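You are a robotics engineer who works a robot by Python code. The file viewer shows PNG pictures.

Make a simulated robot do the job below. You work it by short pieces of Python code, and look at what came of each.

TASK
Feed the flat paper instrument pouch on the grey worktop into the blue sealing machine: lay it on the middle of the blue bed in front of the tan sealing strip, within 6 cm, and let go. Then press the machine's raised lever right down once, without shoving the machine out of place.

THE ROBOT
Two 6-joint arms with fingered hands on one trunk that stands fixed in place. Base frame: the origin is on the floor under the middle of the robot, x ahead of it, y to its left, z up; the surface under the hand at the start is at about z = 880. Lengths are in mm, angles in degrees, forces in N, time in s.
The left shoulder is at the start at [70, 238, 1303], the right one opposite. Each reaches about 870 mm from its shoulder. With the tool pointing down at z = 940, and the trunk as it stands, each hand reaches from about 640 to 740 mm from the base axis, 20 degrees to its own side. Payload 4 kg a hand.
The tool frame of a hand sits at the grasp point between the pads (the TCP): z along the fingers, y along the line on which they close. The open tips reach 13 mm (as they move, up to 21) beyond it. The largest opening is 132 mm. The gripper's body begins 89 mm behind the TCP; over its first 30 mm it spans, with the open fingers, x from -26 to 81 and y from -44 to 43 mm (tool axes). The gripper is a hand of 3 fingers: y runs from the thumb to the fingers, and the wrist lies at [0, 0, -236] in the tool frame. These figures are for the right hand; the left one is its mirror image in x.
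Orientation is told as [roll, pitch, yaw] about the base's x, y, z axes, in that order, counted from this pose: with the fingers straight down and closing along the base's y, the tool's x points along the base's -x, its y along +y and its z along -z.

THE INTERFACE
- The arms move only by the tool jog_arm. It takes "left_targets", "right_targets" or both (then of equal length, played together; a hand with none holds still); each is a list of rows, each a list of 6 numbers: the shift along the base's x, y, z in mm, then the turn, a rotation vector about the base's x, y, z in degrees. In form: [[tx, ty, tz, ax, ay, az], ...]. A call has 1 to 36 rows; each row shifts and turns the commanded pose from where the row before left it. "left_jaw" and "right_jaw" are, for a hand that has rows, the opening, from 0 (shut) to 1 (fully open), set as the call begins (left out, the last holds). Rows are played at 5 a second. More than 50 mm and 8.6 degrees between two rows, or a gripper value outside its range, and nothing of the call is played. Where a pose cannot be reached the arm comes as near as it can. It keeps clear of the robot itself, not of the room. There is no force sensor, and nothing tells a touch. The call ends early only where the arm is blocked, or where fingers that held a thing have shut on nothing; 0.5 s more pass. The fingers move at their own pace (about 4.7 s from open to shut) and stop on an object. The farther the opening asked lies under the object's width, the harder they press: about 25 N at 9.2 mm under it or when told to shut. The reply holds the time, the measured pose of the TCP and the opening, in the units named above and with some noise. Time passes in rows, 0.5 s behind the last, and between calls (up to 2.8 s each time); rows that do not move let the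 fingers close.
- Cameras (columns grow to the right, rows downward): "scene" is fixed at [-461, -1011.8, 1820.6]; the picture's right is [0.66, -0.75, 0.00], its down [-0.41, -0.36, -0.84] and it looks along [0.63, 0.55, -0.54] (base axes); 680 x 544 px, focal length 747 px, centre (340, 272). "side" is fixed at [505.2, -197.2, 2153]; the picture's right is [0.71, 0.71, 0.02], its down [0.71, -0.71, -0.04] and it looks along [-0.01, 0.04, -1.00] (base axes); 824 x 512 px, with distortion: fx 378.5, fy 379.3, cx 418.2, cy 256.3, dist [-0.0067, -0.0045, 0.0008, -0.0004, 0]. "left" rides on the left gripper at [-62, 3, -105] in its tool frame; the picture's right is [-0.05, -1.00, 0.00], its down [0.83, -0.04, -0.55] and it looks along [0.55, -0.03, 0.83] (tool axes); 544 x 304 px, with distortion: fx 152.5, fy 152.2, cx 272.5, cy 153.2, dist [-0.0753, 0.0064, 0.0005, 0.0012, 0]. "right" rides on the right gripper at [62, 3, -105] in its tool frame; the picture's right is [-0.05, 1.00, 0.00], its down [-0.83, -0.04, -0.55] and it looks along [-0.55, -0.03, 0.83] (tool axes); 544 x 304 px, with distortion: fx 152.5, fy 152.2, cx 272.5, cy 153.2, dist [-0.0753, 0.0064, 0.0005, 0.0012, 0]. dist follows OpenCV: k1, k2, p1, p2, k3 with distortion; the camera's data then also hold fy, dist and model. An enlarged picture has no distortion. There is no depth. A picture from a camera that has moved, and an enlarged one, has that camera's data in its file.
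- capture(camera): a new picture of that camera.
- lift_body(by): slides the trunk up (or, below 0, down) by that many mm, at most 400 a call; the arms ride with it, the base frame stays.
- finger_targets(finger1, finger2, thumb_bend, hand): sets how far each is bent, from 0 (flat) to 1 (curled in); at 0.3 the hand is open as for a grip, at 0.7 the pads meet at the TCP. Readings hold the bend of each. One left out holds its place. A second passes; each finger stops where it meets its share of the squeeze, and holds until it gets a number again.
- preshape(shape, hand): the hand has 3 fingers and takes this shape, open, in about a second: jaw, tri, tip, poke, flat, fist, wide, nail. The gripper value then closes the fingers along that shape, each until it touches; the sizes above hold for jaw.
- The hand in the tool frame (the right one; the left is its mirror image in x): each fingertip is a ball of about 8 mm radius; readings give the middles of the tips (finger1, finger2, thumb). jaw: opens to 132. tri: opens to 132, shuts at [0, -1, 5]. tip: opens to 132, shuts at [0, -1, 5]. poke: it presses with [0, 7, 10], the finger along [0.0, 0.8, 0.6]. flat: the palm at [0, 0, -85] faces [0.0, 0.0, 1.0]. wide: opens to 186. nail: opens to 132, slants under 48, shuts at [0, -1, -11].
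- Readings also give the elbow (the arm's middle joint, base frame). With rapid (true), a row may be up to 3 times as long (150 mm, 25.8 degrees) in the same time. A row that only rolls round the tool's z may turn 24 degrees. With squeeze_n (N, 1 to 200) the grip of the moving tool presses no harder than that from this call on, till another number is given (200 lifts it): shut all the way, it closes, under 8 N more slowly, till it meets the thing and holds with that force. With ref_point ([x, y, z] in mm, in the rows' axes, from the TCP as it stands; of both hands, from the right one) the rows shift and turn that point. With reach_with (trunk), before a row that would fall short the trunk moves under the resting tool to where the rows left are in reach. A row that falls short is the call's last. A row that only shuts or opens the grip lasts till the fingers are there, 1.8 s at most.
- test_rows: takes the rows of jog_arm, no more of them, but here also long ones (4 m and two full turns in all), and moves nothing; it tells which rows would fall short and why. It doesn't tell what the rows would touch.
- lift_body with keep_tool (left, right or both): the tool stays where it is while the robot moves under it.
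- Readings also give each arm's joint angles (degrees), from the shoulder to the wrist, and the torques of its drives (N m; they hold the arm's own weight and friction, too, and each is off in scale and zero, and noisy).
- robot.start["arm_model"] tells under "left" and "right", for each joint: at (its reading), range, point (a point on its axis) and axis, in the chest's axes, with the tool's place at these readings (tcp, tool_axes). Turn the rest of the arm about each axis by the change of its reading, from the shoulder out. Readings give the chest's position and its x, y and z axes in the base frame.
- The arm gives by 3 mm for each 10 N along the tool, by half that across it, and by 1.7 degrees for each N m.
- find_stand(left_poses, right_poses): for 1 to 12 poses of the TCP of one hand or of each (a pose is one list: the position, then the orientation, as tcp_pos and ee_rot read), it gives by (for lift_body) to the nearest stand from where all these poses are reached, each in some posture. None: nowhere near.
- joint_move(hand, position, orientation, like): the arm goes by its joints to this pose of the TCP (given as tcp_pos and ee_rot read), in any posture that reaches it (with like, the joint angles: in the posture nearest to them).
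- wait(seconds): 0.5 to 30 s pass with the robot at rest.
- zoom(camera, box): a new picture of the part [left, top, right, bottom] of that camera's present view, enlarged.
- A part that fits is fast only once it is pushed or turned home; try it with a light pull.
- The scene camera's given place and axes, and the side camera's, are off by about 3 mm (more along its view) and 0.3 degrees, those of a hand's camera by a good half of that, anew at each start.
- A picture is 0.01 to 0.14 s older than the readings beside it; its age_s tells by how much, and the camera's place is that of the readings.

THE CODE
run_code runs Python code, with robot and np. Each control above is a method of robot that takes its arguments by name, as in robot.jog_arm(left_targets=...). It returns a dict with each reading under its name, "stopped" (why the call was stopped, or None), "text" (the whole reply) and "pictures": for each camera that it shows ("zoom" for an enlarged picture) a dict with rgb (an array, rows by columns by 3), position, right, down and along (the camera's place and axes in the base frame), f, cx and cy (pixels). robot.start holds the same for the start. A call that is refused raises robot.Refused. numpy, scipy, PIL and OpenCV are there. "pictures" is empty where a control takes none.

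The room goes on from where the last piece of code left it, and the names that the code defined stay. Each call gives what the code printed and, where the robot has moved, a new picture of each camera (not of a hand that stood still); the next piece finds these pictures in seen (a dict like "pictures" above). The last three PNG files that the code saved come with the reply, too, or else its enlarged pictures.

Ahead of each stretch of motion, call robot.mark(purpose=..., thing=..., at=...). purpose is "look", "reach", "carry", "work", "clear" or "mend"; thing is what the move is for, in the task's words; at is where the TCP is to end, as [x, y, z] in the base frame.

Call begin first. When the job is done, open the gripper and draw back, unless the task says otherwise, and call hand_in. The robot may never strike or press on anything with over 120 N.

Request:
begin()

```text
The code runs in /workdir/runs/start0.
time: 0.0
left_tcp_pos: [314.6, 325.4, 1283.9]
left_ee_rot: [0.0, 0.1, 0.1]
left_opening: 131.9
left_shape: jaw
left_bend: [0.3, 0.3, 0.3]
left_fingertips: [[-11.8, 74.7, 4.6], [13.0, 74.2, 4.7], [-0.1, -75.6, 4.2]]
left_joint angles: [19.1, 145.2, 0.0, 126.8, -33.4, 78.2, -69.6]
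left_joint torques: [3.25, 9.45, 0.53, -7.32, -0.02, 0.05, -0.05]
left_elbow: [14.2, 419.3, 1561.5]
right_tcp_pos: [409.4, -421.6, 1286.5]
right_ee_rot: [-0.1, 0.0, 0.0]
right_opening: 131.9
right_shape: jaw
right_bend: [0.3, 0.3, 0.3]
right_fingertips: [[11.9, 74.2, 4.8], [-12.1, 73.5, 4.8], [-0.8, -74.8, 4.0]]
right_joint angles: [1.7, 138.6, 0.0, 102.8, -41.8, 82.0, 98.5]
right_joint torques: [5.56, 8.65, -0.41, -5.35, -0.01, -0.13, -0.08]
right_elbow: [92.6, -449.0, 1542.6]
trunk travel left (down, up): [-749.0, 191.0]
chest position: [2.4, -1.0, 1303.0]
chest axes: [[1.0, -0.0002, -0.0013], [0.0002, 1.0, 0.0002], [0.0013, -0.0002, 1.0]]
at 0 s; pictures: scene, right, left, side
```

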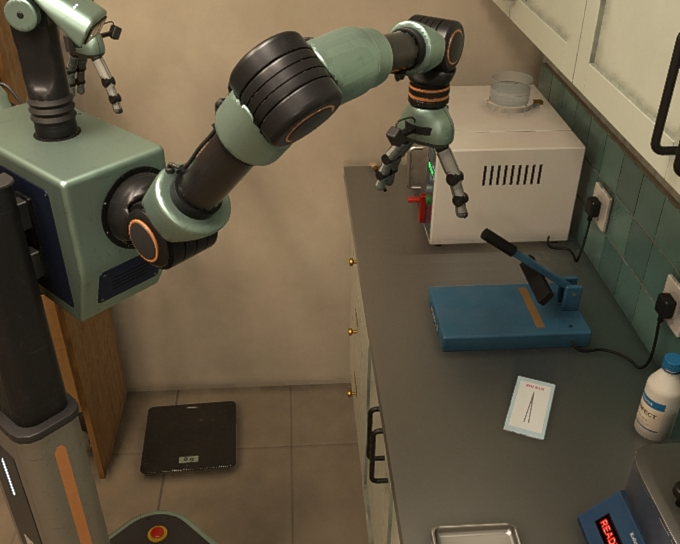

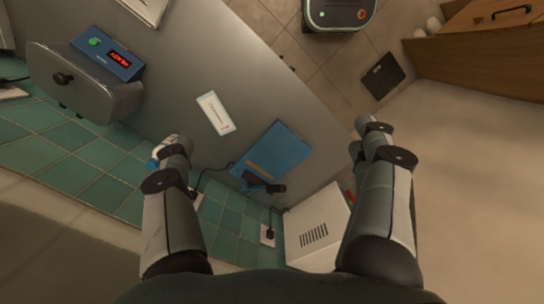

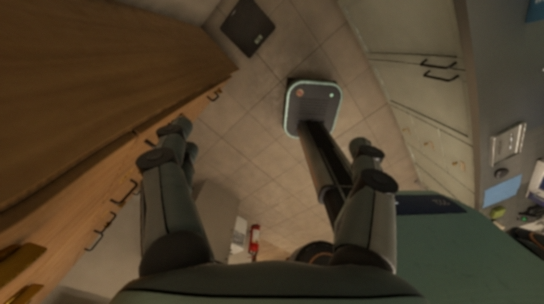

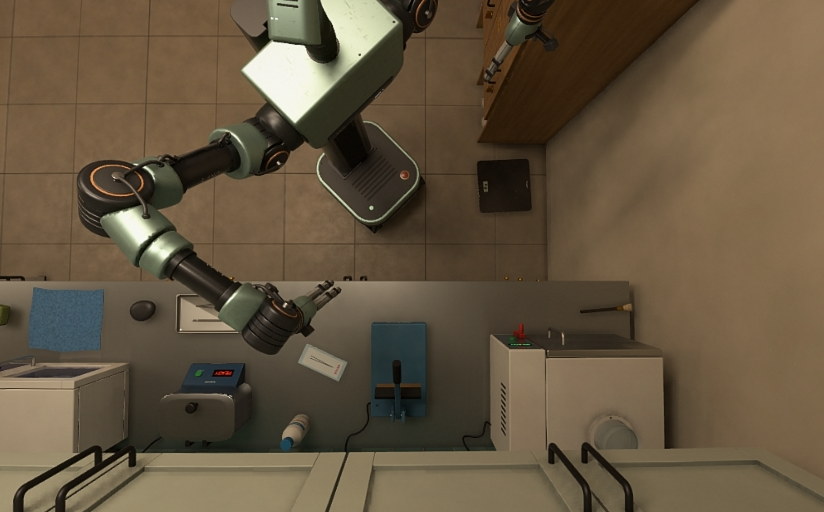

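```python
from PIL import Image
print(robot.start.keys())
print(robot.start["arm_model"])
Z={}
def zoom(name,cam,box):
    r=robot.zoom(camera=cam,box=box)
    p=r["pictures"]["zoom"]
    Z[name]=p
    Image.fromarray(p["rgb"]).save(name+".png")
    print(name,{k:(v if k!='rgb' else v.shape) for k,v in p.items()})
    return p
zoom("side1","side",[280,300,440,440])
zoom("scene1","scene",[410,210,610,370])
zoom("scene2","scene",[470,360,590,456])
```

```text
dict_keys(['stopped', 'text', 'time', 'left_tcp_pos', 'left_ee_rot', 'left_opening', 'left_shape', 'left_bend', 'left_fingertips', 'left_joint angles', 'left_joint torques', 'left_elbow', 'right_tcp_pos', 'right_ee_rot', 'right_opening', 'right_shape', 'right_bend', 'right_fingertips', 'right_joint angles', 'right_joint torques', 'right_elbow', 'trunk travel left (down, up)', 'chest position', 'chest axes', 'pictures', 'arm_model'])
{'left': {'at': [19.06, 145.25, 0.0, 126.83, -33.39, 78.2, -69.57], 'range': [[-66.0, 170.0], [-23.0, 147.0], [0.0, 0.0], [2.0, 144.0], [-164.0, 164.0], [-115.0, 115.0], [-172.0, 172.0]], 'point': [[68.3, 168.2, 0.5], [68.3, 238.0, 0.5], [42.4, 292.8, 75.1], [10.3, 420.7, 259.1], [113.4, 399.9, 263.0], [310.2, 326.6, 219.5], [310.3, 326.6, 164.5]], 'axis': [[0.0, -1.0, 0.0002], [0.9448, 0.0001, 0.3277], [0.0, 0.0, 0.0], [0.1868, 0.8215, -0.5387], [-0.9176, 0.3418, 0.203], [0.3491, 0.9371, 0.0002], [-0.0015, 0.0003, 1.0]], 'slides': [False, False, False, False, False, False, False], 'tcp': [310.6, 326.5, -16.9], 'tool_axes': [[-1.0, -0.0001, -0.0015], [-0.0001, 1.0, -0.0003], [0.0015, -0.0003, -1.0]]}, 'right': {'at': [1.69, 138.63, 0.0, 102.84, -41.81, 82.0, 98.52], 'range': [[-66.0, 170.0], [-23.0, 147.0], [0.0, 0.0], [2.0, 144.0], [-164.0, 164.0], [-115.0, 115.0], [-172.0, 172.0]], 'point':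 [[68.3, -167.6, 0.6], [68.3, -237.4, 0.6], [66.1, -300.9, 72.7], [90.8, -449.2, 242.0], [195.7, -453.6, 250.3], [405.8, -422.1, 220.9], [405.9, -422.1, 165.9]], 'axis': [[0.0, -1.0, 0.0002], [-0.9995, 0.0, -0.0308], [0.0, 0.0, 0.0], [-0.0203, 0.7506, 0.6604], [0.9797, 0.1469, -0.1368], [-0.1483, 0.9889, 0.0], [0.0024, 0.0004, -1.0]], 'slides': [False, False, False, False, False, False, False], 'tcp': [406.4, -422.0, -15.4], 'tool_axes': [[-1.0, -0.0001, -0.0024], [-0.0001, 1.0, 0.0004], [0.0024, 0.0004, -1.0]]}}
side1 {'position': array([ 505.2, -197.2, 2153. ]), 'right': array([0.7071, 0.7068, 0.0214]), 'down': array([ 0.707 , -0.7061, -0.0389]), 'along': array([-0.0124,  0.0426, -0.999 ]), 'f': 1382.1, 'cx': 624.7, 'cy': -159.3, 'age_s': 0.108, 'rgb': (511, 824, 3)}
scene1 {'position': array([ -461. , -1011.8,  1820.6]), 'right': array([ 0.6588, -0.7523,  0.    ]), 'down': array([-0.4055, -0.3551, -0.8423]), 'along': array([ 0.6337,  0.5549, -0.539 ]), 'f': 2540.9, 'cx': -238.0, 'cy': 210.8, 'age_s': 0.091, 'rgb': (544, 680, 3)}
scene2 {'position': array([ -461. , -1011.8,  1820.6]), 'right': array([ 0.6588, -0.7523,  0.    ]), 'down': array([-0.4055, -0.3551, -0.8423]), 'along': array([ 0.6337,  0.5549, -0.539 ]), 'f': 4234.8, 'cx': -736.7, 'cy': -498.7, 'age_s': 0.091, 'rgb': (544, 680, 3)}
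at 0 s; pictures: side1.png, scene1.png, scene2.png
```

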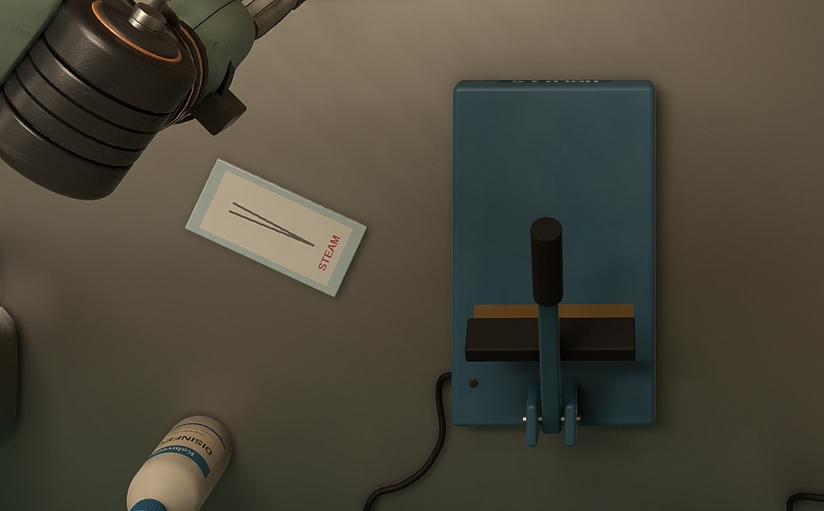

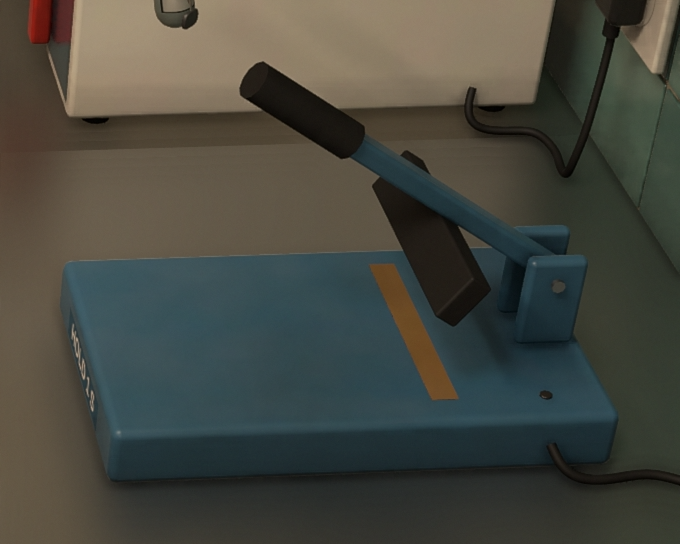

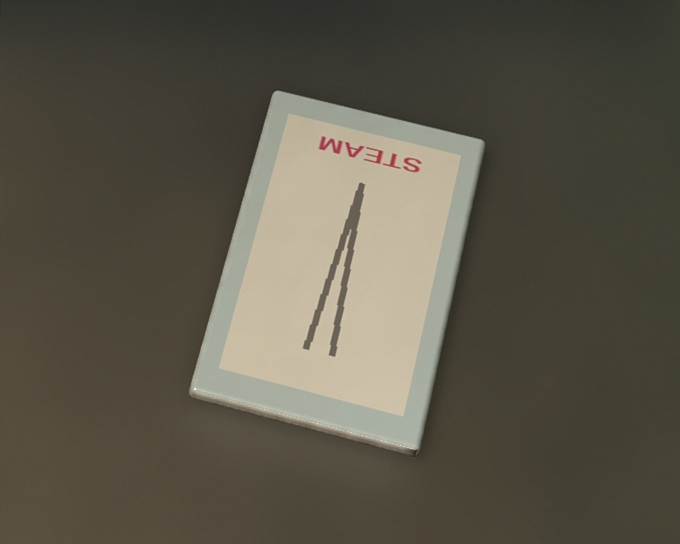

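```python
def ray(p,u,v):
    d=np.array(p['along'])+np.array(p['right'])*(u-p['cx'])/p['f']+np.array(p['down'])*(v-p['cy'])/p.get('fy',p['f'])
    return np.array(p['position'],float),d/np.linalg.norm(d)
def onz(p,u,v,z):
    o,d=ray(p,u,v); return o+d*(z-o[2])/d[2]
def tri(*obs):
    A=np.zeros((3,3));b=np.zeros(3);R=[]
    for p,u,v in obs:
        o,d=ray(p,u,v);M=np.eye(3)-np.outer(d,d);A+=M;b+=M@o;R.append((o,M))
    x=np.linalg.solve(A,b)
    return x,[round(float(np.linalg.norm(M@(x-o))),1) for o,M in R]
def proj(p,X):
    d=np.array(X,float)-np.array(p['position'])
    z=d@np.array(p['along'])
    return np.array([p['cx']+p['f']*(d@np.array(p['right']))/z,p['cy']+p.get('fy',p['f'])*(d@np.array(p['down']))/z])
np.set_printoptions(precision=1,suppress=True)
s1,c1,c2=Z['side1'],Z['scene1'],Z['scene2']
for n,a,b in [('pouch A',(218,158),(190,390)),('B',(186,229),(419,450)),('C',(335,297),(485,140)),('D',(367,227),(275,90))]:
    print(n,tri((s1,*a),(c2,*b)))
for n,a,b in [('bed FL',(455,86),(113,432)),('bed FR',(653,86),(68,262)),('bed BL',(454,426),(616,411)),('strip FL',(474,305),(432,400)),('strip FR',(634,304),(370,265)),('lever tip',(546.5,229),(254,80)),('pivot',(524,419),(559,287)),('led',(473.5,383.5),(546,395))]:
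    print(n,tri((s1,*a),(c1,*b)))
zoom("scene3","scene",[415,280,475,360])
zoom("side2","side",[290,335,356,391])
zoom("side3","side",[360,315,440,430])
```

```text
pouch A (array([ 433.4, -603.5,  896. ]), [0.6, 0.6])
B (array([ 458.1, -668. ,  894.7]), [0.4, 0.4])
C (array([ 595.8, -616.8,  896.8]), [1.1, 1.1])
D (array([ 571.8, -552.8,  897.6]), [0.9, 0.9])
bed FL (array([ 537.4, -402.7,  933.4]), [0.7, 0.7])
bed FR (array([ 661.1, -281.6,  934.2]), [2.1, 2.1])
bed BL (array([ 744.8, -609.6,  933.3]), [0.7, 0.7])
strip FL (array([ 683.7, -524.6,  933.7]), [1.0, 1.0])
strip FR (array([ 782.4, -426.6,  934.7]), [1.7, 1.7])
lever tip (array([ 656.5, -399.7, 1111.8]), [1.1, 1.1])
pivot (array([ 774.2, -550.4,  977.8]), [1.7, 1.7])
led (array([ 731.2, -572.3,  934. ]), [1.1, 1.1])
scene3 {'position': array([ -461. , -1011.8,  1820.6]), 'right': array([ 0.7, -0.8,  0. ]), 'down': array([-0.4, -0.4, -0.8]), 'along': array([ 0.6,  0.6, -0.5]), 'f': 5081.7, 'cx': -374.0, 'cy': -54.4, 'age_s': 0.091, 'rgb': (544, 680, 3)}
side2 {'position': array([ 505.2, -197.2, 2153. ]), 'right': array([0.7, 0.7, 0. ]), 'down': array([ 0.7, -0.7, -0. ]), 'along': array([-0.,  0., -1.]), 'f': 3459.4, 'cx': 1282.2, 'cy': -717.9, 'age_s': 0.108, 'rgb': (511, 824, 3)}
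side3 {'position': array([ 505.2, -197.2, 2153. ]), 'right': array([0.7, 0.7, 0. ]), 'down': array([ 0.7, -0.7, -0. ]), 'along': array([-0.,  0., -1.]), 'f': 1684.6, 'cx': 492.8, 'cy': -260.8, 'age_s': 0.108, 'rgb': (511, 824, 3)}
at 0 s; pictures: scene3.png, side2.png, side3.png
```

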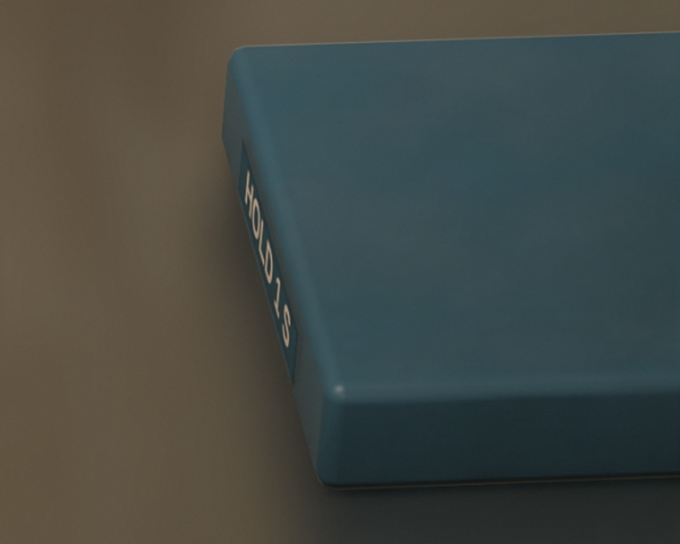

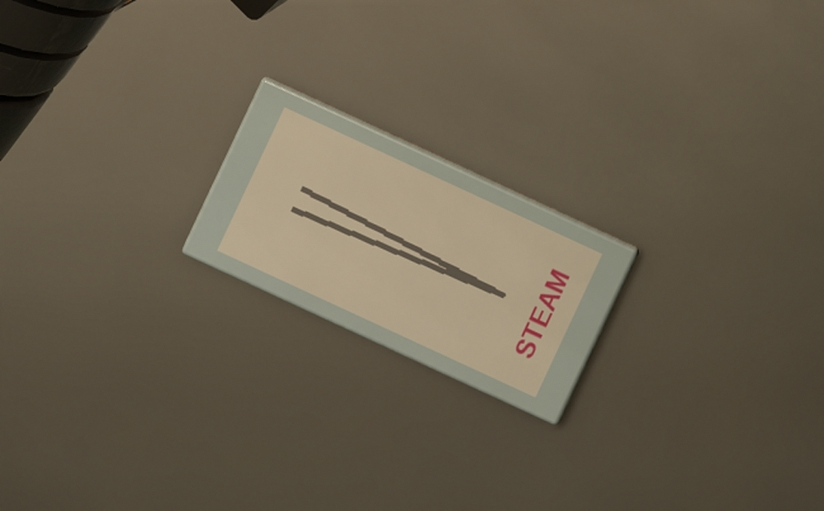

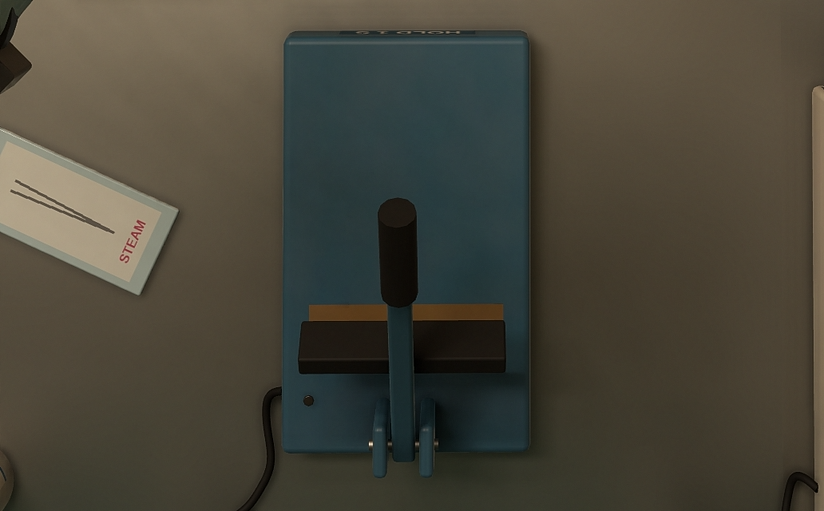

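```python
np.set_printoptions(precision=3,suppress=True)
zoom("r1","right",[180,80,250,145])
zoom("r2","right",[220,110,320,205])
zoom("scene4","scene",[470,215,600,335])
```

```text
r1 {'position': array([ 346.4, -419.3, 1390.1]), 'right': array([0.052, 0.999, 0.001]), 'down': array([ 0.831, -0.044,  0.554]), 'along': array([ 0.554, -0.028, -0.832]), 'f': 679.5, 'cx': 538.9, 'cy': 344.0, 'age_s': 0.1, 'rgb': (307, 544, 3)}
r2 {'position': array([ 346.4, -419.3, 1390.1]), 'right': array([0.052, 0.999, 0.001]), 'down': array([ 0.831, -0.044,  0.554]), 'along': array([ 0.554, -0.028, -0.832]), 'f': 483.8, 'cx': 280.4, 'cy': 139.5, 'age_s': 0.1, 'rgb': (307, 544, 3)}
scene4 {'position': array([ -461. , -1011.8,  1820.6]), 'right': array([ 0.659, -0.752,  0.   ]), 'down': array([-0.406, -0.355, -0.842]), 'along': array([ 0.634,  0.555, -0.539]), 'f': 3387.8, 'cx': -544.0, 'cy': 258.4, 'age_s': 0.091, 'rgb': (544, 680, 3)}
at 0 s; pictures: r1.png, r2.png, scene4.png
```

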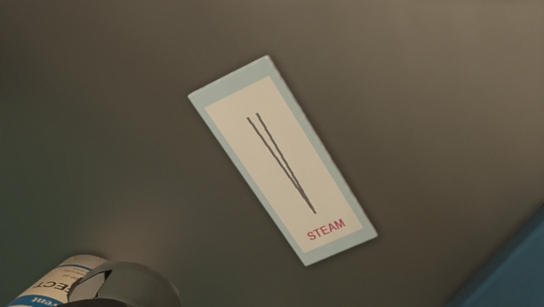

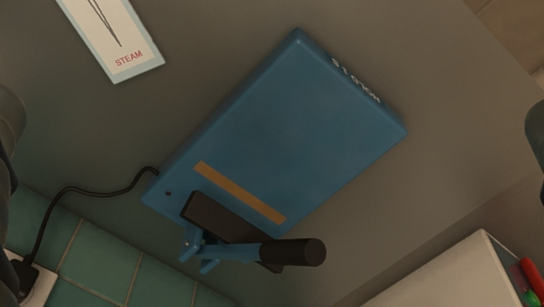

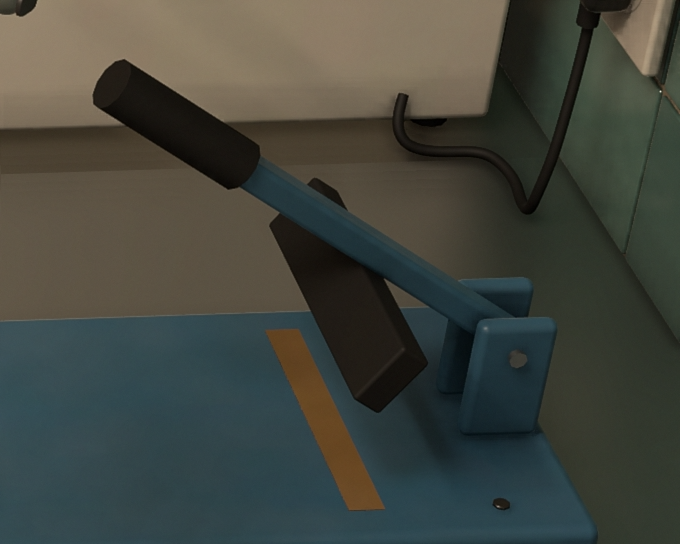

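```python
np.set_printoptions(precision=1,suppress=True)
import cv2
s2,s3,r1,r2,c4,c3=Z['side2'],Z['side3'],Z['r1'],Z['r2'],Z['scene4'],Z['scene3']
def sub(p,u,v,w=5):
    g=cv2.cvtColor(p['rgb'],cv2.COLOR_RGB2LAB).astype(np.float32)
    g=g[...,1]+g[...,2]
    c=np.array([[[u,v]]],np.float32)
    cv2.cornerSubPix(g,c,(w,w),(-1,-1),(3,40,0.01))
    return tuple(c[0,0])
pts={'lA':[(s2,284,107),(c2,219,368),(r1,269,75)],
'lB':[(s2,217,250),(c2,404,416),(r1,204,108)],
'lC':[(s2,536,398),(c2,461,155),(r1,306,253)],
'lD':[(s2,602,254),(c2,288,114),(r1,363,228)],
'sFL':[(s3,309,305),(c4,349,510),(r2,194,168)],
'sFR':[(s3,503,304),(c4,266,330),(r2,280,226)],
'led':[(s3,308,400.5),(c4,501.5,504),(r2,167.5,193.5)],
'tip':[(s3,397.5,212.5),(c4,113,84),(r2,316,252)],
'pivL':[(s3,370,444),(c4,518.5,359),(r2,186,243)],
}
for n,o in pts.items():
    if n[0] in 'ls' and n!='led':
        o=[(p,*sub(p,u,v)) for p,u,v in o]; pts[n]=o
    print(n,[np.round(x[1:],1) for x in o])
    print('  all',tri(*o),' s-c',tri(o[0],o[1]),' c-r',tri(o[1],o[2]),' s-r',tri(o[0],o[2]))
```

```text
lA [array([284.1, 106.8], dtype=float32), array([218.2, 367.2], dtype=float32), array([268.6,  75.1], dtype=float32)]
  all (array([ 443.9, -607.2,  899.6]), [3.3, 0.5, 3.5])  s-c (array([ 446.2, -605.6,  897.5]), [0.5, 0.5])  c-r (array([ 440.9, -608.4,  903.2]), [0.1, 0.1])  s-r (array([ 444.6, -611.9,  886.1]), [3.0, 3.0])
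lB [array([216.8, 250.1], dtype=float32), array([402.8, 416. ], dtype=float32), array([203.9, 107.6], dtype=float32)]
  all (array([ 463.2, -659.3,  898.8]), [3.0, 0.6, 3.2])  s-c (array([ 465.5, -658.1,  896.9]), [0.5, 0.5])  c-r (array([ 460.3, -660.2,  902. ]), [0.4, 0.4])  s-r (array([ 463.8, -663.1,  889.7]), [2.9, 2.9])
lC [array([534.6, 396.7], dtype=float32), array([460.4, 154.7], dtype=float32), array([303.4, 252.5], dtype=float32)]
  all (array([ 579.8, -616.5,  898.9]), [3.7, 1.7, 4.6])  s-c (array([ 582.9, -614.9,  897.9]), [0.7, 0.7])  c-r (array([ 574.5, -617.7,  904.4]), [1.4, 1.4])  s-r (array([ 582.9, -621.9,  883.8]), [2.9, 2.9])
lD [array([601.4, 253.5], dtype=float32), array([288.3, 113.1], dtype=float32), array([362.5, 227.5], dtype=float32)]
  all (array([ 560.7, -564.5,  899.5]), [3.9, 1.7, 4.9])  s-c (array([ 563.8, -562.5,  898.4]), [0.7, 0.7])  c-r (array([ 554.9, -566.3,  905.9]), [1.0, 1.0])  s-r (array([ 564. , -569.8,  881.8]), [3.0, 3.0])
sFL [array([308.8, 304.5], dtype=float32), array([348.7, 510.1], dtype=float32), array([192.6, 168.1], dtype=float32)]
  all (array([ 680.4, -529.5,  938.6]), [7.2, 2.6, 9.3])  s-c (array([ 683.2, -524.4,  934.1]), [1.1, 1.1])  c-r (array([ 669.3, -534. ,  949.7]), [3.5, 3.5])  s-r (array([ 682.9, -531.8,  934.5]), [8.1, 8.1])
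sFR [array([502.4, 303.7], dtype=float32), array([264.7, 329.9], dtype=float32), array([278.4, 224.4], dtype=float32)]
  all (array([ 778.2, -433. ,  937.8]), [7.8, 3.9, 11.1])  s-c (array([ 780.8, -426.7,  936.1]), [1.2, 1.2])  c-r (array([ 754.6, -441.9,  958. ]), [2.2, 2.2])  s-r (array([ 784.2, -436.2,  926.4]), [8.7, 8.7])
led [array([308. , 400.5]), array([501.5, 504. ]), array([167.5, 193.5])]
  all (array([ 728. , -574.5,  933.4]), [3.6, 3.1, 5.6])  s-c (array([ 730.8, -572.4,  934.3]), [1.2, 1.2])  c-r (array([ 719.2, -576.2,  940.8]), [2.6, 2.6])  s-r (array([ 732.6, -578.7,  920.2]), [2.9, 2.9])
tip [array([397.5, 212.5]), array([113,  84]), array([316, 252])]
  all (array([ 655. , -401.9, 1108. ]), [2.7, 4.7, 6.1])  s-c (array([ 656.6, -399.9, 1111.7]), [1.3, 1.3])  c-r (array([ 641.1, -407.1, 1118.5]), [3.6, 3.6])  s-r (array([ 658.4, -403.2, 1097.1]), [1.6, 1.6])
pivL [array([370, 444]), array([518.5, 359. ]), array([186, 243])]
  all (array([ 771.9, -552.2,  976.1]), [3.2, 4.2, 5.9])  s-c (array([ 774.1, -550.3,  978.4]), [1.7, 1.7])  c-r (array([ 762.8, -554.1,  983. ]), [3.8, 3.8])  s-r (array([ 776.4, -555.6,  963.9]), [2.4, 2.4])
at 0 s; pictures: none, as the robot has not moved
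```

```python
zoom("scene5","scene",[495,415,555,450])
zoom("scene6","scene",[340,0,520,230])
zoom("scene7","scene",[365,140,480,225])
```

```text
scene5 {'position': array([ -461. , -1011.8,  1820.6]), 'right': array([ 0.7, -0.8,  0. ]), 'down': array([-0.4, -0.4, -0.8]), 'along': array([ 0.6,  0.6, -0.5]), 'f': 8469.6, 'cx': -1756.7, 'cy': -1547.0, 'age_s': 0.091, 'rgb': (544, 680, 3)}
scene6 {'position': array([ -461. , -1011.8,  1820.6]), 'right': array([ 0.7, -0.8,  0. ]), 'down': array([-0.4, -0.4, -0.8]), 'along': array([ 0.6,  0.6, -0.5]), 'f': 1767.6, 'cx': 127.1, 'cy': 643.3, 'age_s': 0.091, 'rgb': (544, 680, 3)}
scene7 {'position': array([ -461. , -1011.8,  1820.6]), 'right': array([ 0.7, -0.8,  0. ]), 'down': array([-0.4, -0.4, -0.8]), 'along': array([ 0.6,  0.6, -0.5]), 'f': 4418.9, 'cx': -147.8, 'cy': 801.2, 'age_s': 0.091, 'rgb': (544, 680, 3)}
at 0 s; pictures: scene5.png, scene6.png, scene7.png
```

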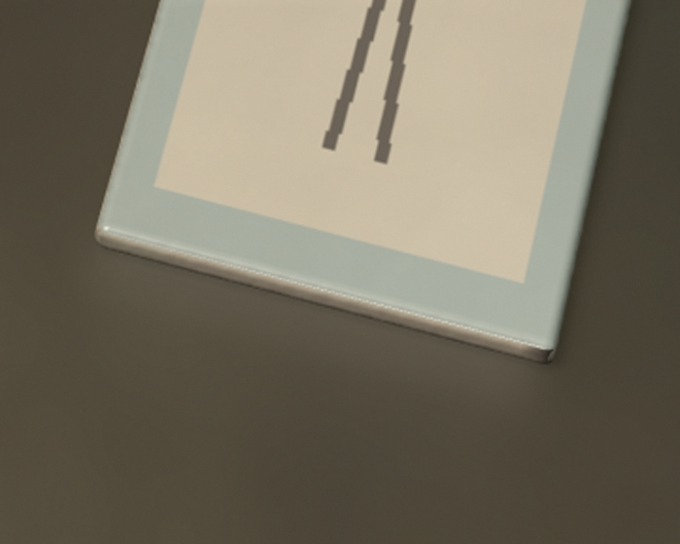

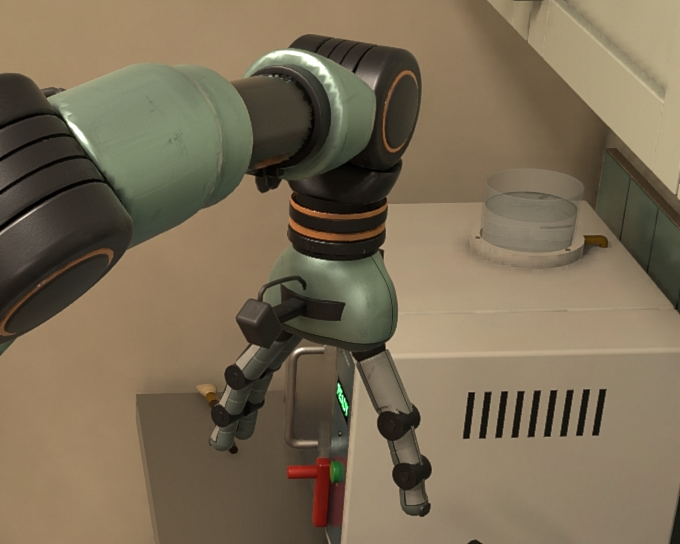

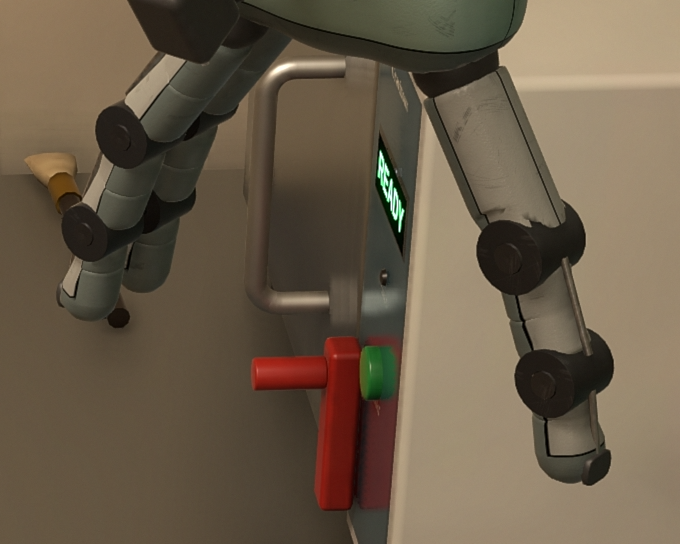

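```python
from scipy.spatial.transform import Rotation as Rot
R0=np.diag([-1.,1,-1])
def Rof(rpy): return Rot.from_euler('xyz',rpy,degrees=True)
def rows_from(poses,start):
    p,R=np.array(start[0],float),Rof(start[1]);out=[]
    for q,e in poses:
        Rn=Rof(e);out.append([float(x) for x in list(np.array(q)-p)+list((Rn*R.inv()).as_rotvec(degrees=True))]);p,R=np.array(q,float),Rn
    return out
def line(a,b,n,ease=True):
    out=[]
    Ra,Rb=Rof(a[1]),Rof(b[1]);rv=(Rb*Ra.inv()).as_rotvec()
    for i in range(1,n+1):
        t=i/n;s=t*t*(3-2*t) if ease else t
        out.append((np.array(a[0])*(1-s)+np.array(b[0])*s,(Rot.from_rotvec(rv*s)*Ra).as_euler('xyz',degrees=True)))
    return out
def show(r):
    for k in ['stopped','time','right_tcp_pos','right_ee_rot','right_opening','right_bend','right_fingertips','right_joint angles','right_joint torques','right_elbow','chest position']:
        print(k,r.get(k))
r=robot.capture(camera='right');print(r.keys());print(r['text'])
cur=(np.array([409.4,-421.6,1286.5]),np.array([0,0,0.]))
way=[([474,-626,965],[0,0,20]),([474,-626,895],[0,0,20]),([474,-626,960],[0,0,20]),([560,-400,960],[0,0,-35]),([633,-376,945],[0,-6,-45])]
t=robot.test_rows(right_targets=rows_from(way,cur));print(t['text'])
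print(robot.find_stand(right_poses=[list(p)+list(e) for p,e in way])['text'])
sc=robot.start['pictures']['scene'];sd=robot.start['pictures']['side']
print('bottle cap',tri((sc,671,358),(sd,287,445)))
print('worktop edge',onz(sd,400,281,890),onz(sd,300,281,890))
```

```text
dict_keys(['stopped', 'text', 'taken', 'pictures'])
taken
right hand would fall short: row 2, 4, 5 (row 2: joint 1 at its end (1 is at the shoulder); short by 28.0 mm and 0.0 degrees; another posture of the arm reaches the last pose; with reach_with the robot looks for a place from which the rows are in reach)
right fingertips at the last pose, as now bent (base frame): [[676.0, -316.0, 939.0], [693.0, -333.0, 941.0], [579.0, -430.0, 941.0]]
by: None
bottle cap (array([ 606.3, -792.7, 1048.7]), [0.6, 0.6])
worktop edge [ 504.7 -244.3  890. ] [ 270.7 -477.9  890. ]
at 0 s; pictures: scene, side
```

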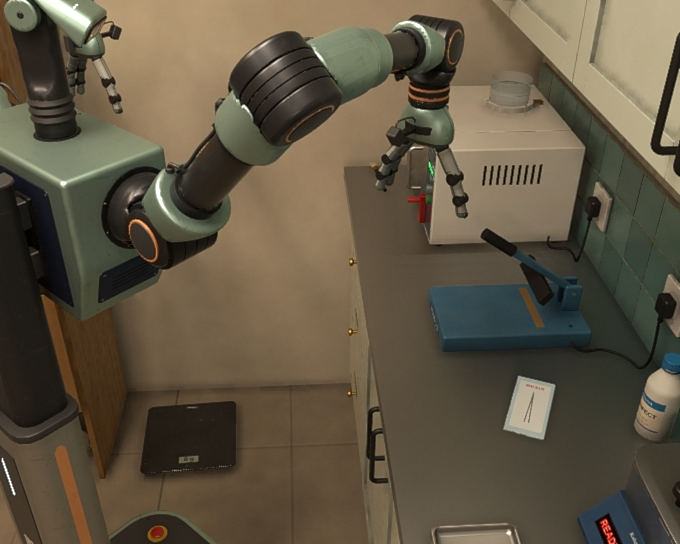

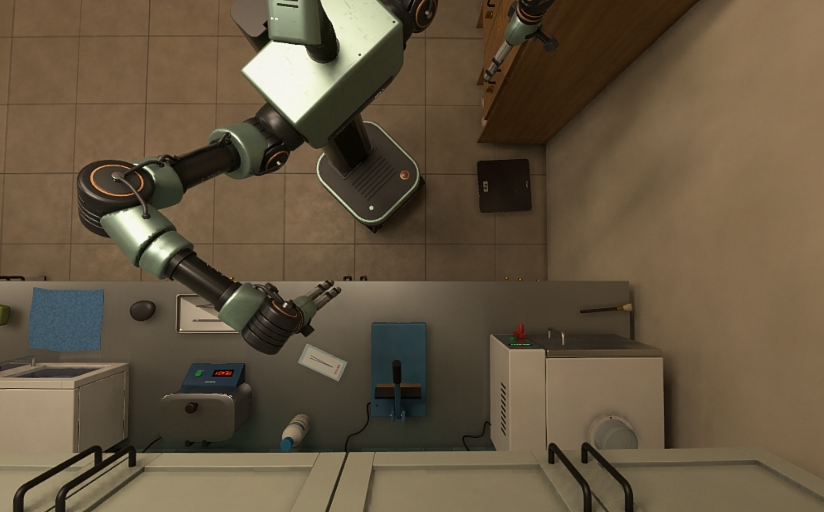

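```python
from scipy.optimize import least_squares
M=robot.start['arm_model']['right']
at=np.array(M['at']);rng=np.array(M['range']);P=np.array(M['point']);AX=np.array(M['axis'])
idx=[0,1,3,4,5,6]
def fk(q,chest=(2.4,-1,1303.)):
    R=np.eye(3);t=np.zeros(3);pts=[]
    for i in range(7):
        pts.append(R@P[i]+t+chest)
        if i==2: continue
        a=AX[i]/np.linalg.norm(AX[i])
        Ri=Rot.from_rotvec(a*np.radians(q[i]-at[i])).as_matrix()
        t=R@(P[i]-Ri@P[i])+t;R=R@Ri
    return R@np.array(M['tcp'])+t+chest,R@np.array(M['tool_axes']).T,np.array(pts)
def ik(p,e,q0,h):
    Rt=Rof(e).as_matrix()@R0
    def f(x):
        q=np.zeros(7);q[idx]=x
        a,R,_=fk(q,np.array([2.4,-1,h]))
        return np.r_[a-p,300*Rot.from_matrix(R@Rt.T).as_rotvec()]
    s=least_squares(f,np.array(q0)[idx]);q=np.zeros(7);q[idx]=s.x
    return q,np.linalg.norm(s.fun)
way2=way+[([600,-343,1000],[0,-6,-45]),([600,-343,1150],[0,-6,-45]),([675,-418,1130],[0,0,-45]),([650,-393,1000],[0,0,-45])]
for dz in [0,-100,-150,-200,-250,-300]:
    print('dz',dz);q=at.copy();a=(cur[0]+[0,0,dz],cur[1])
    for b in way2:
        for p,e in line(a,b,6,False):
            q,err=ik(p,e,q,1303+dz)
        print('  ',b,q,round(err,1),fk(q,np.array([2.4,-1,1303+dz]))[2][3]);a=b
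```

```text
dz 0
   ([474, -626, 965], [0, 0, 20]) [-57.6 126.3   0.   64.9 -33.8  51.   44. ] 0.0 [ 246.9 -496.6 1380.5]
   ([474, -626, 895], [0, 0, 20]) [-73.3 130.9   0.   57.9 -18.1  44.7  35.2] 0.0 [ 280.4 -480.5 1335.7]
   ([474, -626, 960], [0, 0, 20]) [-58.6 126.6   0.   64.6 -32.9  50.4  43.4] 0.0 [ 249.4 -495.7 1377.9]
   ([560, -400, 960], [0, 0, -35]) [-60.5 156.5   0.   79.8 -18.1  39.2 118.6] 0.0 [ 341.1 -366.  1422.9]
   ([633, -376, 945], [0, -6, -45]) [-70.4 165.7   0.   63.8 -12.1  40.8 130.2] 0.0 [ 373.2 -317.5 1380.1]
   ([600, -343, 1000], [0, -6, -45]) [-57.1 167.5   0.   80.6 -16.6  37.9 137. ] 0.0 [ 349.4 -307.9 1448.9]
   ([600, -343, 1150], [0, -6, -45]) [-40.7 167.6   0.   80.  -15.9  54.8 135.2] 0.0 [ 297.2 -307.4 1521.7]
   ([675, -418, 1130], [0, 0, -45]) [-71.  163.1   0.   25.5  -5.5  82.9 119.7] 0.0 [ 370.3 -331.5 1375.8]
   ([650, -393, 1000], [0, 0, -45]) [-71.4 163.7   0.   49.1  -6.   59.  122.6] 0.0 [ 371.7 -328.5 1373.5]
dz -100
   ([474, -626, 965], [0, 0, 20]) [-39.6 123.3   0.   68.5 -45.7  64.1  50.1] 0.0 [ 205.9 -506.2 1320.4]
   ([474, -626, 895], [0, 0, 20]) [-51.5 124.9   0.   66.7 -38.8  54.7  46.6] 0.0 [ 232.7 -501.3 1294.5]
   ([474, -626, 960], [0, 0, 20]) [-40.4 123.4   0.   68.5 -45.4  63.4  49.9] 0.0 [ 207.5 -506.1 1318.7]
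   ([560, -400, 960], [0, 0, -35]) [-47.  155.4   0.   83.2 -22.   49.3 121.3] 0.0 [ 303.9 -372.  1380.8]
   ([633, -376, 945], [0, -6, -45]) [-57.5 164.9   0.   68.8 -15.   48.7 131.4] 0.0 [ 347.6 -321.7 1345.1]
   ([600, -343, 1000], [0, -6, -45]) [-45.4 167.3   0.   81.7 -16.6  48.5 136.2] 0.0 [ 313.9 -309.  1402.3]
   ([600, -343, 1150], [0, -6, -45]) [-34.4 168.8   0.   71.9 -13.9  69.  132.7] 0.0 [ 272.6 -300.9 1446.4]
   ([675, -418, 1130], [0, 0, -45]) [-69.4 163.9   0.   10.7  -5.7  98.1 119. ] 9.7 [ 369.3 -327.2 1284.6]
   ([650, -393, 1000], [0, 0, -45]) [-101.8  164.6    0.   -29.2    3.3  107.8  120.9] 0.0 [ 367.1 -323.7 1111.4]
dz -150
   ([474, -626, 965], [0, 0, 20]) [-33.5 124.    0.   67.7 -47.2  70.6  50.5] 0.0 [ 194.4 -504.  1286.9]
   ([474, -626, 895], [0, 0, 20]) [-42.7 123.5   0.   68.3 -44.4  61.4  49.5] 0.0 [ 212.4 -505.7 1263.6]
   ([474, -626, 960], [0, 0, 20]) [-34.  123.9   0.   67.9 -47.2  70.   50.6] 0.0 [ 195.2 -504.5 1285.3]
   ([560, -400, 960], [0, 0, -35]) [-41.4 155.5   0.   82.7 -22.2  55.4 121.3] 0.0 [ 286.  -371.  1352.8]
   ([633, -376, 945], [0, -6, -45]) [-52.3 164.9   0.   68.8 -15.4  53.9 131.3] 0.0 [ 333.5 -321.6 1319.8]
   ([600, -343, 1000], [0, -6, -45]) [-40.7 167.6   0.   80.  -15.9  54.8 135.2] 0.0 [ 297.2 -307.4 1371.7]
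   ([600, -343, 1150], [0, -6, -45]) [-33.1 169.6   0.   65.  -12.8  77.1 131.3] 0.0 [ 267.4 -296.5 1401.7]
   ([675, -418, 1130], [0, 0, -45]) [-64.9 164.3   0.   10.7  -6.8 101.1 119.1] 21.2 [ 362.6 -325.2 1257.9]
   ([650, -393, 1000], [0, 0, -45]) [-57.2 163.8   0.   48.   -9.1  73.9 123.8] 0.0 [ 345.5 -327.9 1295.3]
dz -200
   ([474, -626, 965], [0, 0, 20]) [-29.4 126.1   0.   65.3 -46.4  76.7  49.7] 0.0 [ 189.2 -497.4 1253.6]
   ([474, -626, 895], [0, 0, 20]) [-35.7 123.6   0.   68.2 -46.9  68.   50.5] 0.0 [ 198.2 -505.5 1230.3]
   ([474, -626, 960], [0, 0, 20]) [-29.7 125.8   0.   65.6 -46.5  76.1  49.8] 0.0 [ 189.4 -498.3 1252. ]
   ([560, -400, 960], [0, 0, -35]) [-36.9 156.2   0.   80.7 -21.4  61.8 120.7] 0.0 [ 270.3 -367.5 1320.7]
   ([633, -376, 945], [0, -6, -45]) [-47.9 165.2   0.   67.1 -15.2  59.9 130.7] 0.0 [ 320.6 -320.2 1289.4]
   ([600, -343, 1000], [0, -6, -45]) [-37.  168.1   0.   76.8 -15.   61.6 134. ] 0.0 [ 283.  -304.6 1336.4]
   ([600, -343, 1150], [0, -6, -45]) [-33.4 170.4   0.   55.6 -11.8  86.1 129.7] 0.0 [ 269.2 -291.7 1351.3]
   ([675, -418, 1130], [0, 0, -45]) [-60.5 164.7   0.   10.7  -7.9 103.7 119.2] 35.6 [ 354.5 -322.8 1230. ]
   ([650, -393, 1000], [0, 0, -45]) [-88.1 165.2   0.  -21.3  -0.5 113.2 120. ] 0.0 [ 381.4 -320.5 1084.6]
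dz -250
   ([474, -626, 965], [0, 0, 20]) [-27.3 129.2   0.   60.9 -44.   82.7  47.7] 0.0 [ 189.9 -486.9 1220. ]
   ([474, -626, 895], [0, 0, 20]) [-30.8 125.1   0.   66.5 -46.9  74.3  50.2] 0.0 [ 190.5 -500.6 1196.9]
   ([474, -626, 960], [0, 0, 20]) [-27.4 128.8   0.   61.4 -44.3  82.1  47.9] 0.0 [ 189.6 -488.1 1218.4]
   ([560, -400, 960], [0, 0, -35]) [-33.4 157.4   0.   77.1 -20.2  68.7 119.7] 0.0 [ 258.1 -361.7 1284.5]
   ([633, -376, 945], [0, -6, -45]) [-44.7 165.7   0.   63.6 -14.7  66.6 129.8] 0.0 [ 310.1 -317.4 1253.8]
   ([600, -343, 1000], [0, -6, -45]) [-34.4 168.8   0.   71.9 -13.9  69.  132.7] 0.0 [ 272.6 -300.9 1296.4]
   ([600, -343, 1150], [0, -6, -45]) [-36.3 171.3   0.   41.5 -10.9  97.1 127.7] 0.0 [ 282.3 -286.8 1291.4]
   ([675, -418, 1130], [0, 0, -45]) [-56.4 165.2   0.   10.7  -8.8 105.9 119.3] 52.7 [ 345.1 -320.  1200.8]
   ([650, -393, 1000], [0, 0, -45]) [-55.7 165.1   0.   33.   -8.3  90.5 122.5] 0.0 [ 343.1 -320.8 1204. ]
dz -300
   ([474, -626, 965], [0, 0, 20]) [-27.3 132.9   0.   54.2 -40.7  89.   44.6] 0.0 [ 196.9 -473.3 1184. ]
   ([474, -626, 895], [0, 0, 20]) [-27.9 127.8   0.   62.9 -45.1  80.3  48.6] 0.0 [ 188.9 -491.5 1163.6]
   ([474, -626, 960], [0, 0, 20]) [-27.2 132.5   0.   55.  -41.   88.4  45. ] 0.0 [ 195.9 -474.7 1182.8]
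   ([560, -400, 960], [0, 0, -35]) [-31.  158.8   0.   71.8 -18.6  76.1 118.3] 0.0 [ 250.1 -354.2 1244.5]
   ([633, -376, 945], [0, -6, -45]) [-42.7 166.4   0.   58.  -13.9  74.  128.6] 0.0 [ 303.6 -313.5 1212.8]
   ([600, -343, 1000], [0, -6, -45]) [-33.1 169.6   0.   65.  -12.8  77.1 131.3] 0.0 [ 267.4 -296.5 1251.7]
   ([600, -343, 1150], [0, -6, -45]) [-47.9 172.2   0.   10.7 -10.  115.6 124.2] 4.5 [ 326.2 -281.9 1194.6]
   ([675, -418, 1130], [0, 0, -45]) [-52.4 165.8   0.   10.7  -9.7 107.7 119.4] 72.3 [ 334.9 -316.9 1170. ]
   ([650, -393, 1000], [0, 0, -45]) [-62.6 166.    0.   10.7  -6.6 105.5 120.7] 3.5 [ 360.6 -315.8 1120.4]
at 0 s; pictures: none, as the robot has not moved
```

```python
def ikb(p,e,q0,h):
    Rt=Rof(e).as_matrix()@R0
    def f(x):
        q=np.zeros(7);q[idx]=x
        a,R,_=fk(q,np.array([2.4,-1,h]))
        return np.r_[a-p,300*Rot.from_matrix(R@Rt.T).as_rotvec()]
    s=least_squares(f,np.clip(np.array(q0,float)[idx],rng[idx,0]+.1,rng[idx,1]-.1),bounds=(rng[idx,0],rng[idx,1]));q=np.zeros(7);q[idx]=s.x
    return q,np.linalg.norm(s.fun)
def allik(p,e,h,n=25):
    rs=np.random.RandomState(0);S=[]
    for i in range(n):
        q,err=ikb(np.array(p,float),e,rs.uniform(rng[:,0],rng[:,1]),h)
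        if err<0.5 and not any(np.abs(q-s).max()<2 for s in S): S.append(q)
    return S
for b in [way[0],way[1],way[4]]:
    print(b)
    for q in allik(*b,1303): print('   ',q,fk(q)[2][3])
```

```text
([474, -626, 965], [0, 0, 20])
    [  28.9   53.7    0.    65.  -133.7  102.7   49.5] [ 189.  -496.7 1152.1]
    [ -57.6  126.3    0.    65.   146.1  -51.  -136. ] [ 246.8 -496.7 1380.5]
    [  28.9   53.7    0.    65.    46.3 -102.7 -130.5] [ 188.9 -496.7 1152. ]
    [-57.6 126.3   0.   64.9 -33.8  51.   44. ] [ 246.9 -496.6 1380.5]
([474, -626, 895], [0, 0, 20])
    [  26.8   49.1    0.    58.  -137.5   94.3   46.3] [ 192.5 -480.5 1129.9]
    [  26.8   49.1    0.    58.    42.5  -94.2 -133.7] [ 192.4 -480.6 1129.9]
([633, -376, 945], [0, -6, -45])
    [  44.7   14.3    0.    63.9    6.9 -104.4  -52.7] [ 310.6 -317.6 1104. ]
at 0 s; pictures: none, as the robot has not moved
```

```python
way3=[([474,-626,1050],[0,0,20])]+way+[([590,-333,1000],[0,-15,-45]),([590,-333,1130],[0,-45,-45]),([675,-418,1130],[0,-45,-45]),([675,-418,1130],[0,-30,-45]),([650,-393,1000],[0,-30,-45]),([650,-393,1000],[0,-10,-45])]
for dz in [0,60,120,180]:
    print('dz',dz);q=np.array([28.9,53.7,0,65,46.3,-102.7,-130.5]);a=way3[0]
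    for b in way3:
        for p,e in line(a,b,4,False):
            q,err=ikb(p,e,q,1303+dz)
        print('  ',b,q,round(err,1),fk(q,np.array([2.4,-1,1303+dz]))[2][3]);a=b
```

```text
dz 0
   ([474, -626, 1050], [0, 0, 20]) [  36.8   56.6    0.    68.4   46.7 -113.3 -129.5] 0.0 [ 200.5 -506.  1180.3]
   ([474, -626, 965], [0, 0, 20]) [  28.9   53.7    0.    65.    46.3 -102.7 -130.5] 0.0 [ 188.9 -496.7 1152. ]
   ([474, -626, 895], [0, 0, 20]) [  26.8   49.1    0.    58.    42.5  -94.2 -133.7] 0.0 [ 192.4 -480.6 1129.9]
   ([474, -626, 960], [0, 0, 20]) [  28.6   53.4    0.    64.6   46.1 -102.1 -130.6] 0.0 [ 188.8 -495.7 1150.4]
   ([560, -400, 960], [0, 0, -35]) [  35.3   23.7    0.    79.4   21.5 -115.   -59.6] 5.5 [ 265.  -367.2 1081.6]
   ([633, -376, 945], [0, -6, -45]) [  44.7   14.3    0.    63.9    6.9 -104.4  -52.7] 0.0 [ 310.6 -317.6 1104. ]
   ([590, -333, 1000], [0, -15, -45]) [  34.8    8.7    0.    91.8   -2.9 -115.   -50.8] 4.3 [ 276.3 -287.  1060.7]
   ([590, -333, 1130], [0, -45, -45]) [  33.    -6.     0.   112.8  -37.8 -106.5  -67.4] 0.0 [ 269.9 -205.  1052.9]
   ([675, -418, 1130], [0, -45, -45]) [ 43.8  10.2   0.   90.6 -20.1 -98.  -59.3] 0.0 [ 311.  -295.1 1097. ]
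   ([675, -418, 1130], [0, -30, -45]) [  53.6   13.5    0.    78.5   -9.6 -107.9  -59.2] 0.0 [ 339.7 -313.  1143.2]
   ([650, -393, 1000], [0, -30, -45]) [ 36.2  10.8   0.   84.7 -10.3 -97.9 -53.2] 0.0 [ 281.  -298.4 1067.3]
   ([650, -393, 1000], [0, -10, -45]) [  49.5   15.1    0.    64.9    4.4 -107.   -54.3] 0.0 [ 325.6 -322.  1125.6]
dz 60
   ([474, -626, 1050], [0, 0, 20]) [  30.6   54.9    0.    66.5   47.  -105.7 -129.8] 0.0 [ 190.4 -500.7 1220.4]
   ([474, -626, 965], [0, 0, 20]) [  26.9   49.8    0.    59.3   43.2  -95.5 -133.1] 0.0 [ 191.2 -483.2 1192.8]
   ([474, -626, 895], [0, 0, 20]) [  28.4   44.3    0.    47.8   38.   -86.1 -138.1] 0.0 [ 206.3 -462.5 1176.4]
   ([474, -626, 960], [0, 0, 20]) [  26.8   49.4    0.    58.6   42.8  -94.9 -133.4] 0.0 [ 191.8 -481.9 1191.3]
   ([560, -400, 960], [0, 0, -35]) [  31.9   21.9    0.    74.8   19.5 -107.7  -60.9] 0.0 [ 253.5 -358.2 1127.2]
   ([633, -376, 945], [0, -6, -45]) [ 42.3  13.4   0.   57.1   6.4 -95.3 -52.9] 0.0 [ 303.  -312.9 1153.5]
   ([590, -333, 1000], [0, -15, -45]) [  29.9    8.2    0.    88.4   -2.9 -107.4  -49.6] 0.0 [ 255.3 -284.2 1103.8]
   ([590, -333, 1130], [0, -45, -45]) [ 25.2  -5.8   0.  111.5 -36.2 -98.8 -62.4] 0.0 [ 233.8 -206.  1088. ]
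   ([675, -418, 1130], [0, -45, -45]) [ 37.4  10.    0.   89.3 -20.  -91.3 -55.6] 0.0 [ 286.7 -294.  1131.4]
   ([675, -418, 1130], [0, -30, -45]) [  47.    13.5    0.    78.5   -8.6 -101.9  -56.6] 0.0 [ 319.4 -313.  1173.3]
   ([650, -393, 1000], [0, -30, -45]) [ 32.   10.1   0.   80.1 -10.7 -89.5 -50.8] 0.0 [ 263.6 -294.7 1112.1]
   ([650, -393, 1000], [0, -10, -45]) [ 45.7  14.5   0.   60.6   4.4 -99.  -53.8] 0.0 [ 313.9 -318.7 1168.5]
dz 120
   ([474, -626, 1050], [0, 0, 20]) [  27.4   51.5    0.    62.    44.7  -98.5 -131.8] 0.0 [ 189.2 -489.4 1260.5]
   ([474, -626, 965], [0, 0, 20]) [  27.9   45.2    0.    49.9   38.8  -87.5 -137.2] 0.0 [ 203.1 -465.7 1238. ]
   ([474, -626, 895], [0, 0, 20]) [  35.9   39.3    0.    28.5   32.2  -74.4 -145.3] 0.0 [ 240.7 -441.4 1240.5]
   ([474, -626, 960], [0, 0, 20]) [  28.1   44.7    0.    48.9   38.4  -86.8 -137.6] 0.0 [ 204.6 -464.1 1237.1]
   ([560, -400, 960], [0, 0, -35]) [ 30.1  20.1   0.   67.1  17.5 -98.4 -62.8] 0.0 [ 247.8 -348.4 1178.3]
   ([633, -376, 945], [0, -6, -45]) [ 42.5  12.4   0.   46.1   5.5 -84.5 -53.4] 0.0 [ 304.6 -307.  1213.3]
   ([590, -333, 1000], [0, -15, -45]) [ 26.4   7.5   0.   82.7  -3.3 -98.1 -48.5] 0.0 [ 239.1 -280.5 1152.5]
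   ([590, -333, 1130], [0, -45, -45]) [ 18.7  -5.4   0.  108.2 -35.2 -90.6 -57. ] 0.0 [ 201.9 -208.3 1131.2]
   ([675, -418, 1130], [0, -45, -45]) [ 32.3   9.5   0.   86.  -20.6 -83.8 -51.9] 0.0 [ 265.4 -291.3 1172.7]
   ([675, -418, 1130], [0, -30, -45]) [ 41.6  13.1   0.   76.4  -8.3 -94.7 -54.2] 0.0 [ 300.8 -311.  1210.4]
   ([650, -393, 1000], [0, -30, -45]) [ 29.5   9.3   0.   73.1 -11.7 -80.3 -48.3] 0.0 [ 252.8 -290.1 1163.2]
   ([650, -393, 1000], [0, -10, -45]) [ 43.8  13.6   0.   53.    3.9 -89.6 -53.6] 0.0 [ 308.3 -313.8 1219.8]
dz 180
   ([474, -626, 1050], [0, 0, 20]) [  27.1   47.1    0.    54.3   40.8  -91.  -135.3] 0.0 [ 196.7 -473.4 1303.3]
   ([474, -626, 965], [0, 0, 20]) [  33.7   40.2    0.    33.2   33.4  -76.9 -143.6] 0.0 [ 231.9 -445.2 1296.8]
   ([474, -626, 895], [0, 0, 20]) [  41.8   35.9    0.    10.7   29.5  -60.1 -150.6] 18.6 [ 266.3 -426.4 1310.2]
   ([474, -626, 960], [0, 0, 20]) [  34.7   39.7    0.    31.    32.8  -75.7 -144.4] 0.0 [ 236.  -443.3 1298.3]
   ([560, -400, 960], [0, 0, -35]) [ 30.6  18.    0.   55.9  15.5 -87.9 -65. ] 0.0 [ 251.9 -337.6 1236.6]
   ([633, -376, 945], [0, -6, -45]) [ 49.1  11.1   0.   23.1   4.  -68.  -54.5] 0.0 [ 328.3 -300.2 1300.7]
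   ([590, -333, 1000], [0, -15, -45]) [ 24.6   6.8   0.   74.5  -3.9 -88.2 -47.5] 0.0 [ 230.8 -276.3 1206.9]
   ([590, -333, 1130], [0, -45, -45]) [ 13.9  -4.8   0.  102.9 -34.9 -82.2 -51.5] 0.0 [ 177.  -211.4 1180.9]
   ([675, -418, 1130], [0, -45, -45]) [ 28.7   8.8   0.   80.4 -22.  -75.5 -47.9] 0.0 [ 249.6 -287.4 1220.4]
   ([675, -418, 1130], [0, -30, -45]) [ 37.7  12.4   0.   71.9  -8.7 -86.6 -51.9] 0.0 [ 286.  -307.3 1254.4]
   ([650, -393, 1000], [0, -30, -45]) [ 29.    8.3   0.   63.1 -13.2 -70.2 -45.6] 0.0 [ 250.9 -284.9 1220.9]
   ([650, -393, 1000], [0, -10, -45]) [ 44.9  12.5   0.   40.3   2.9 -78.  -53.7] 0.0 [ 313.2 -307.7 1283.6]
at 0 s; pictures: none, as the robot has not moved
```

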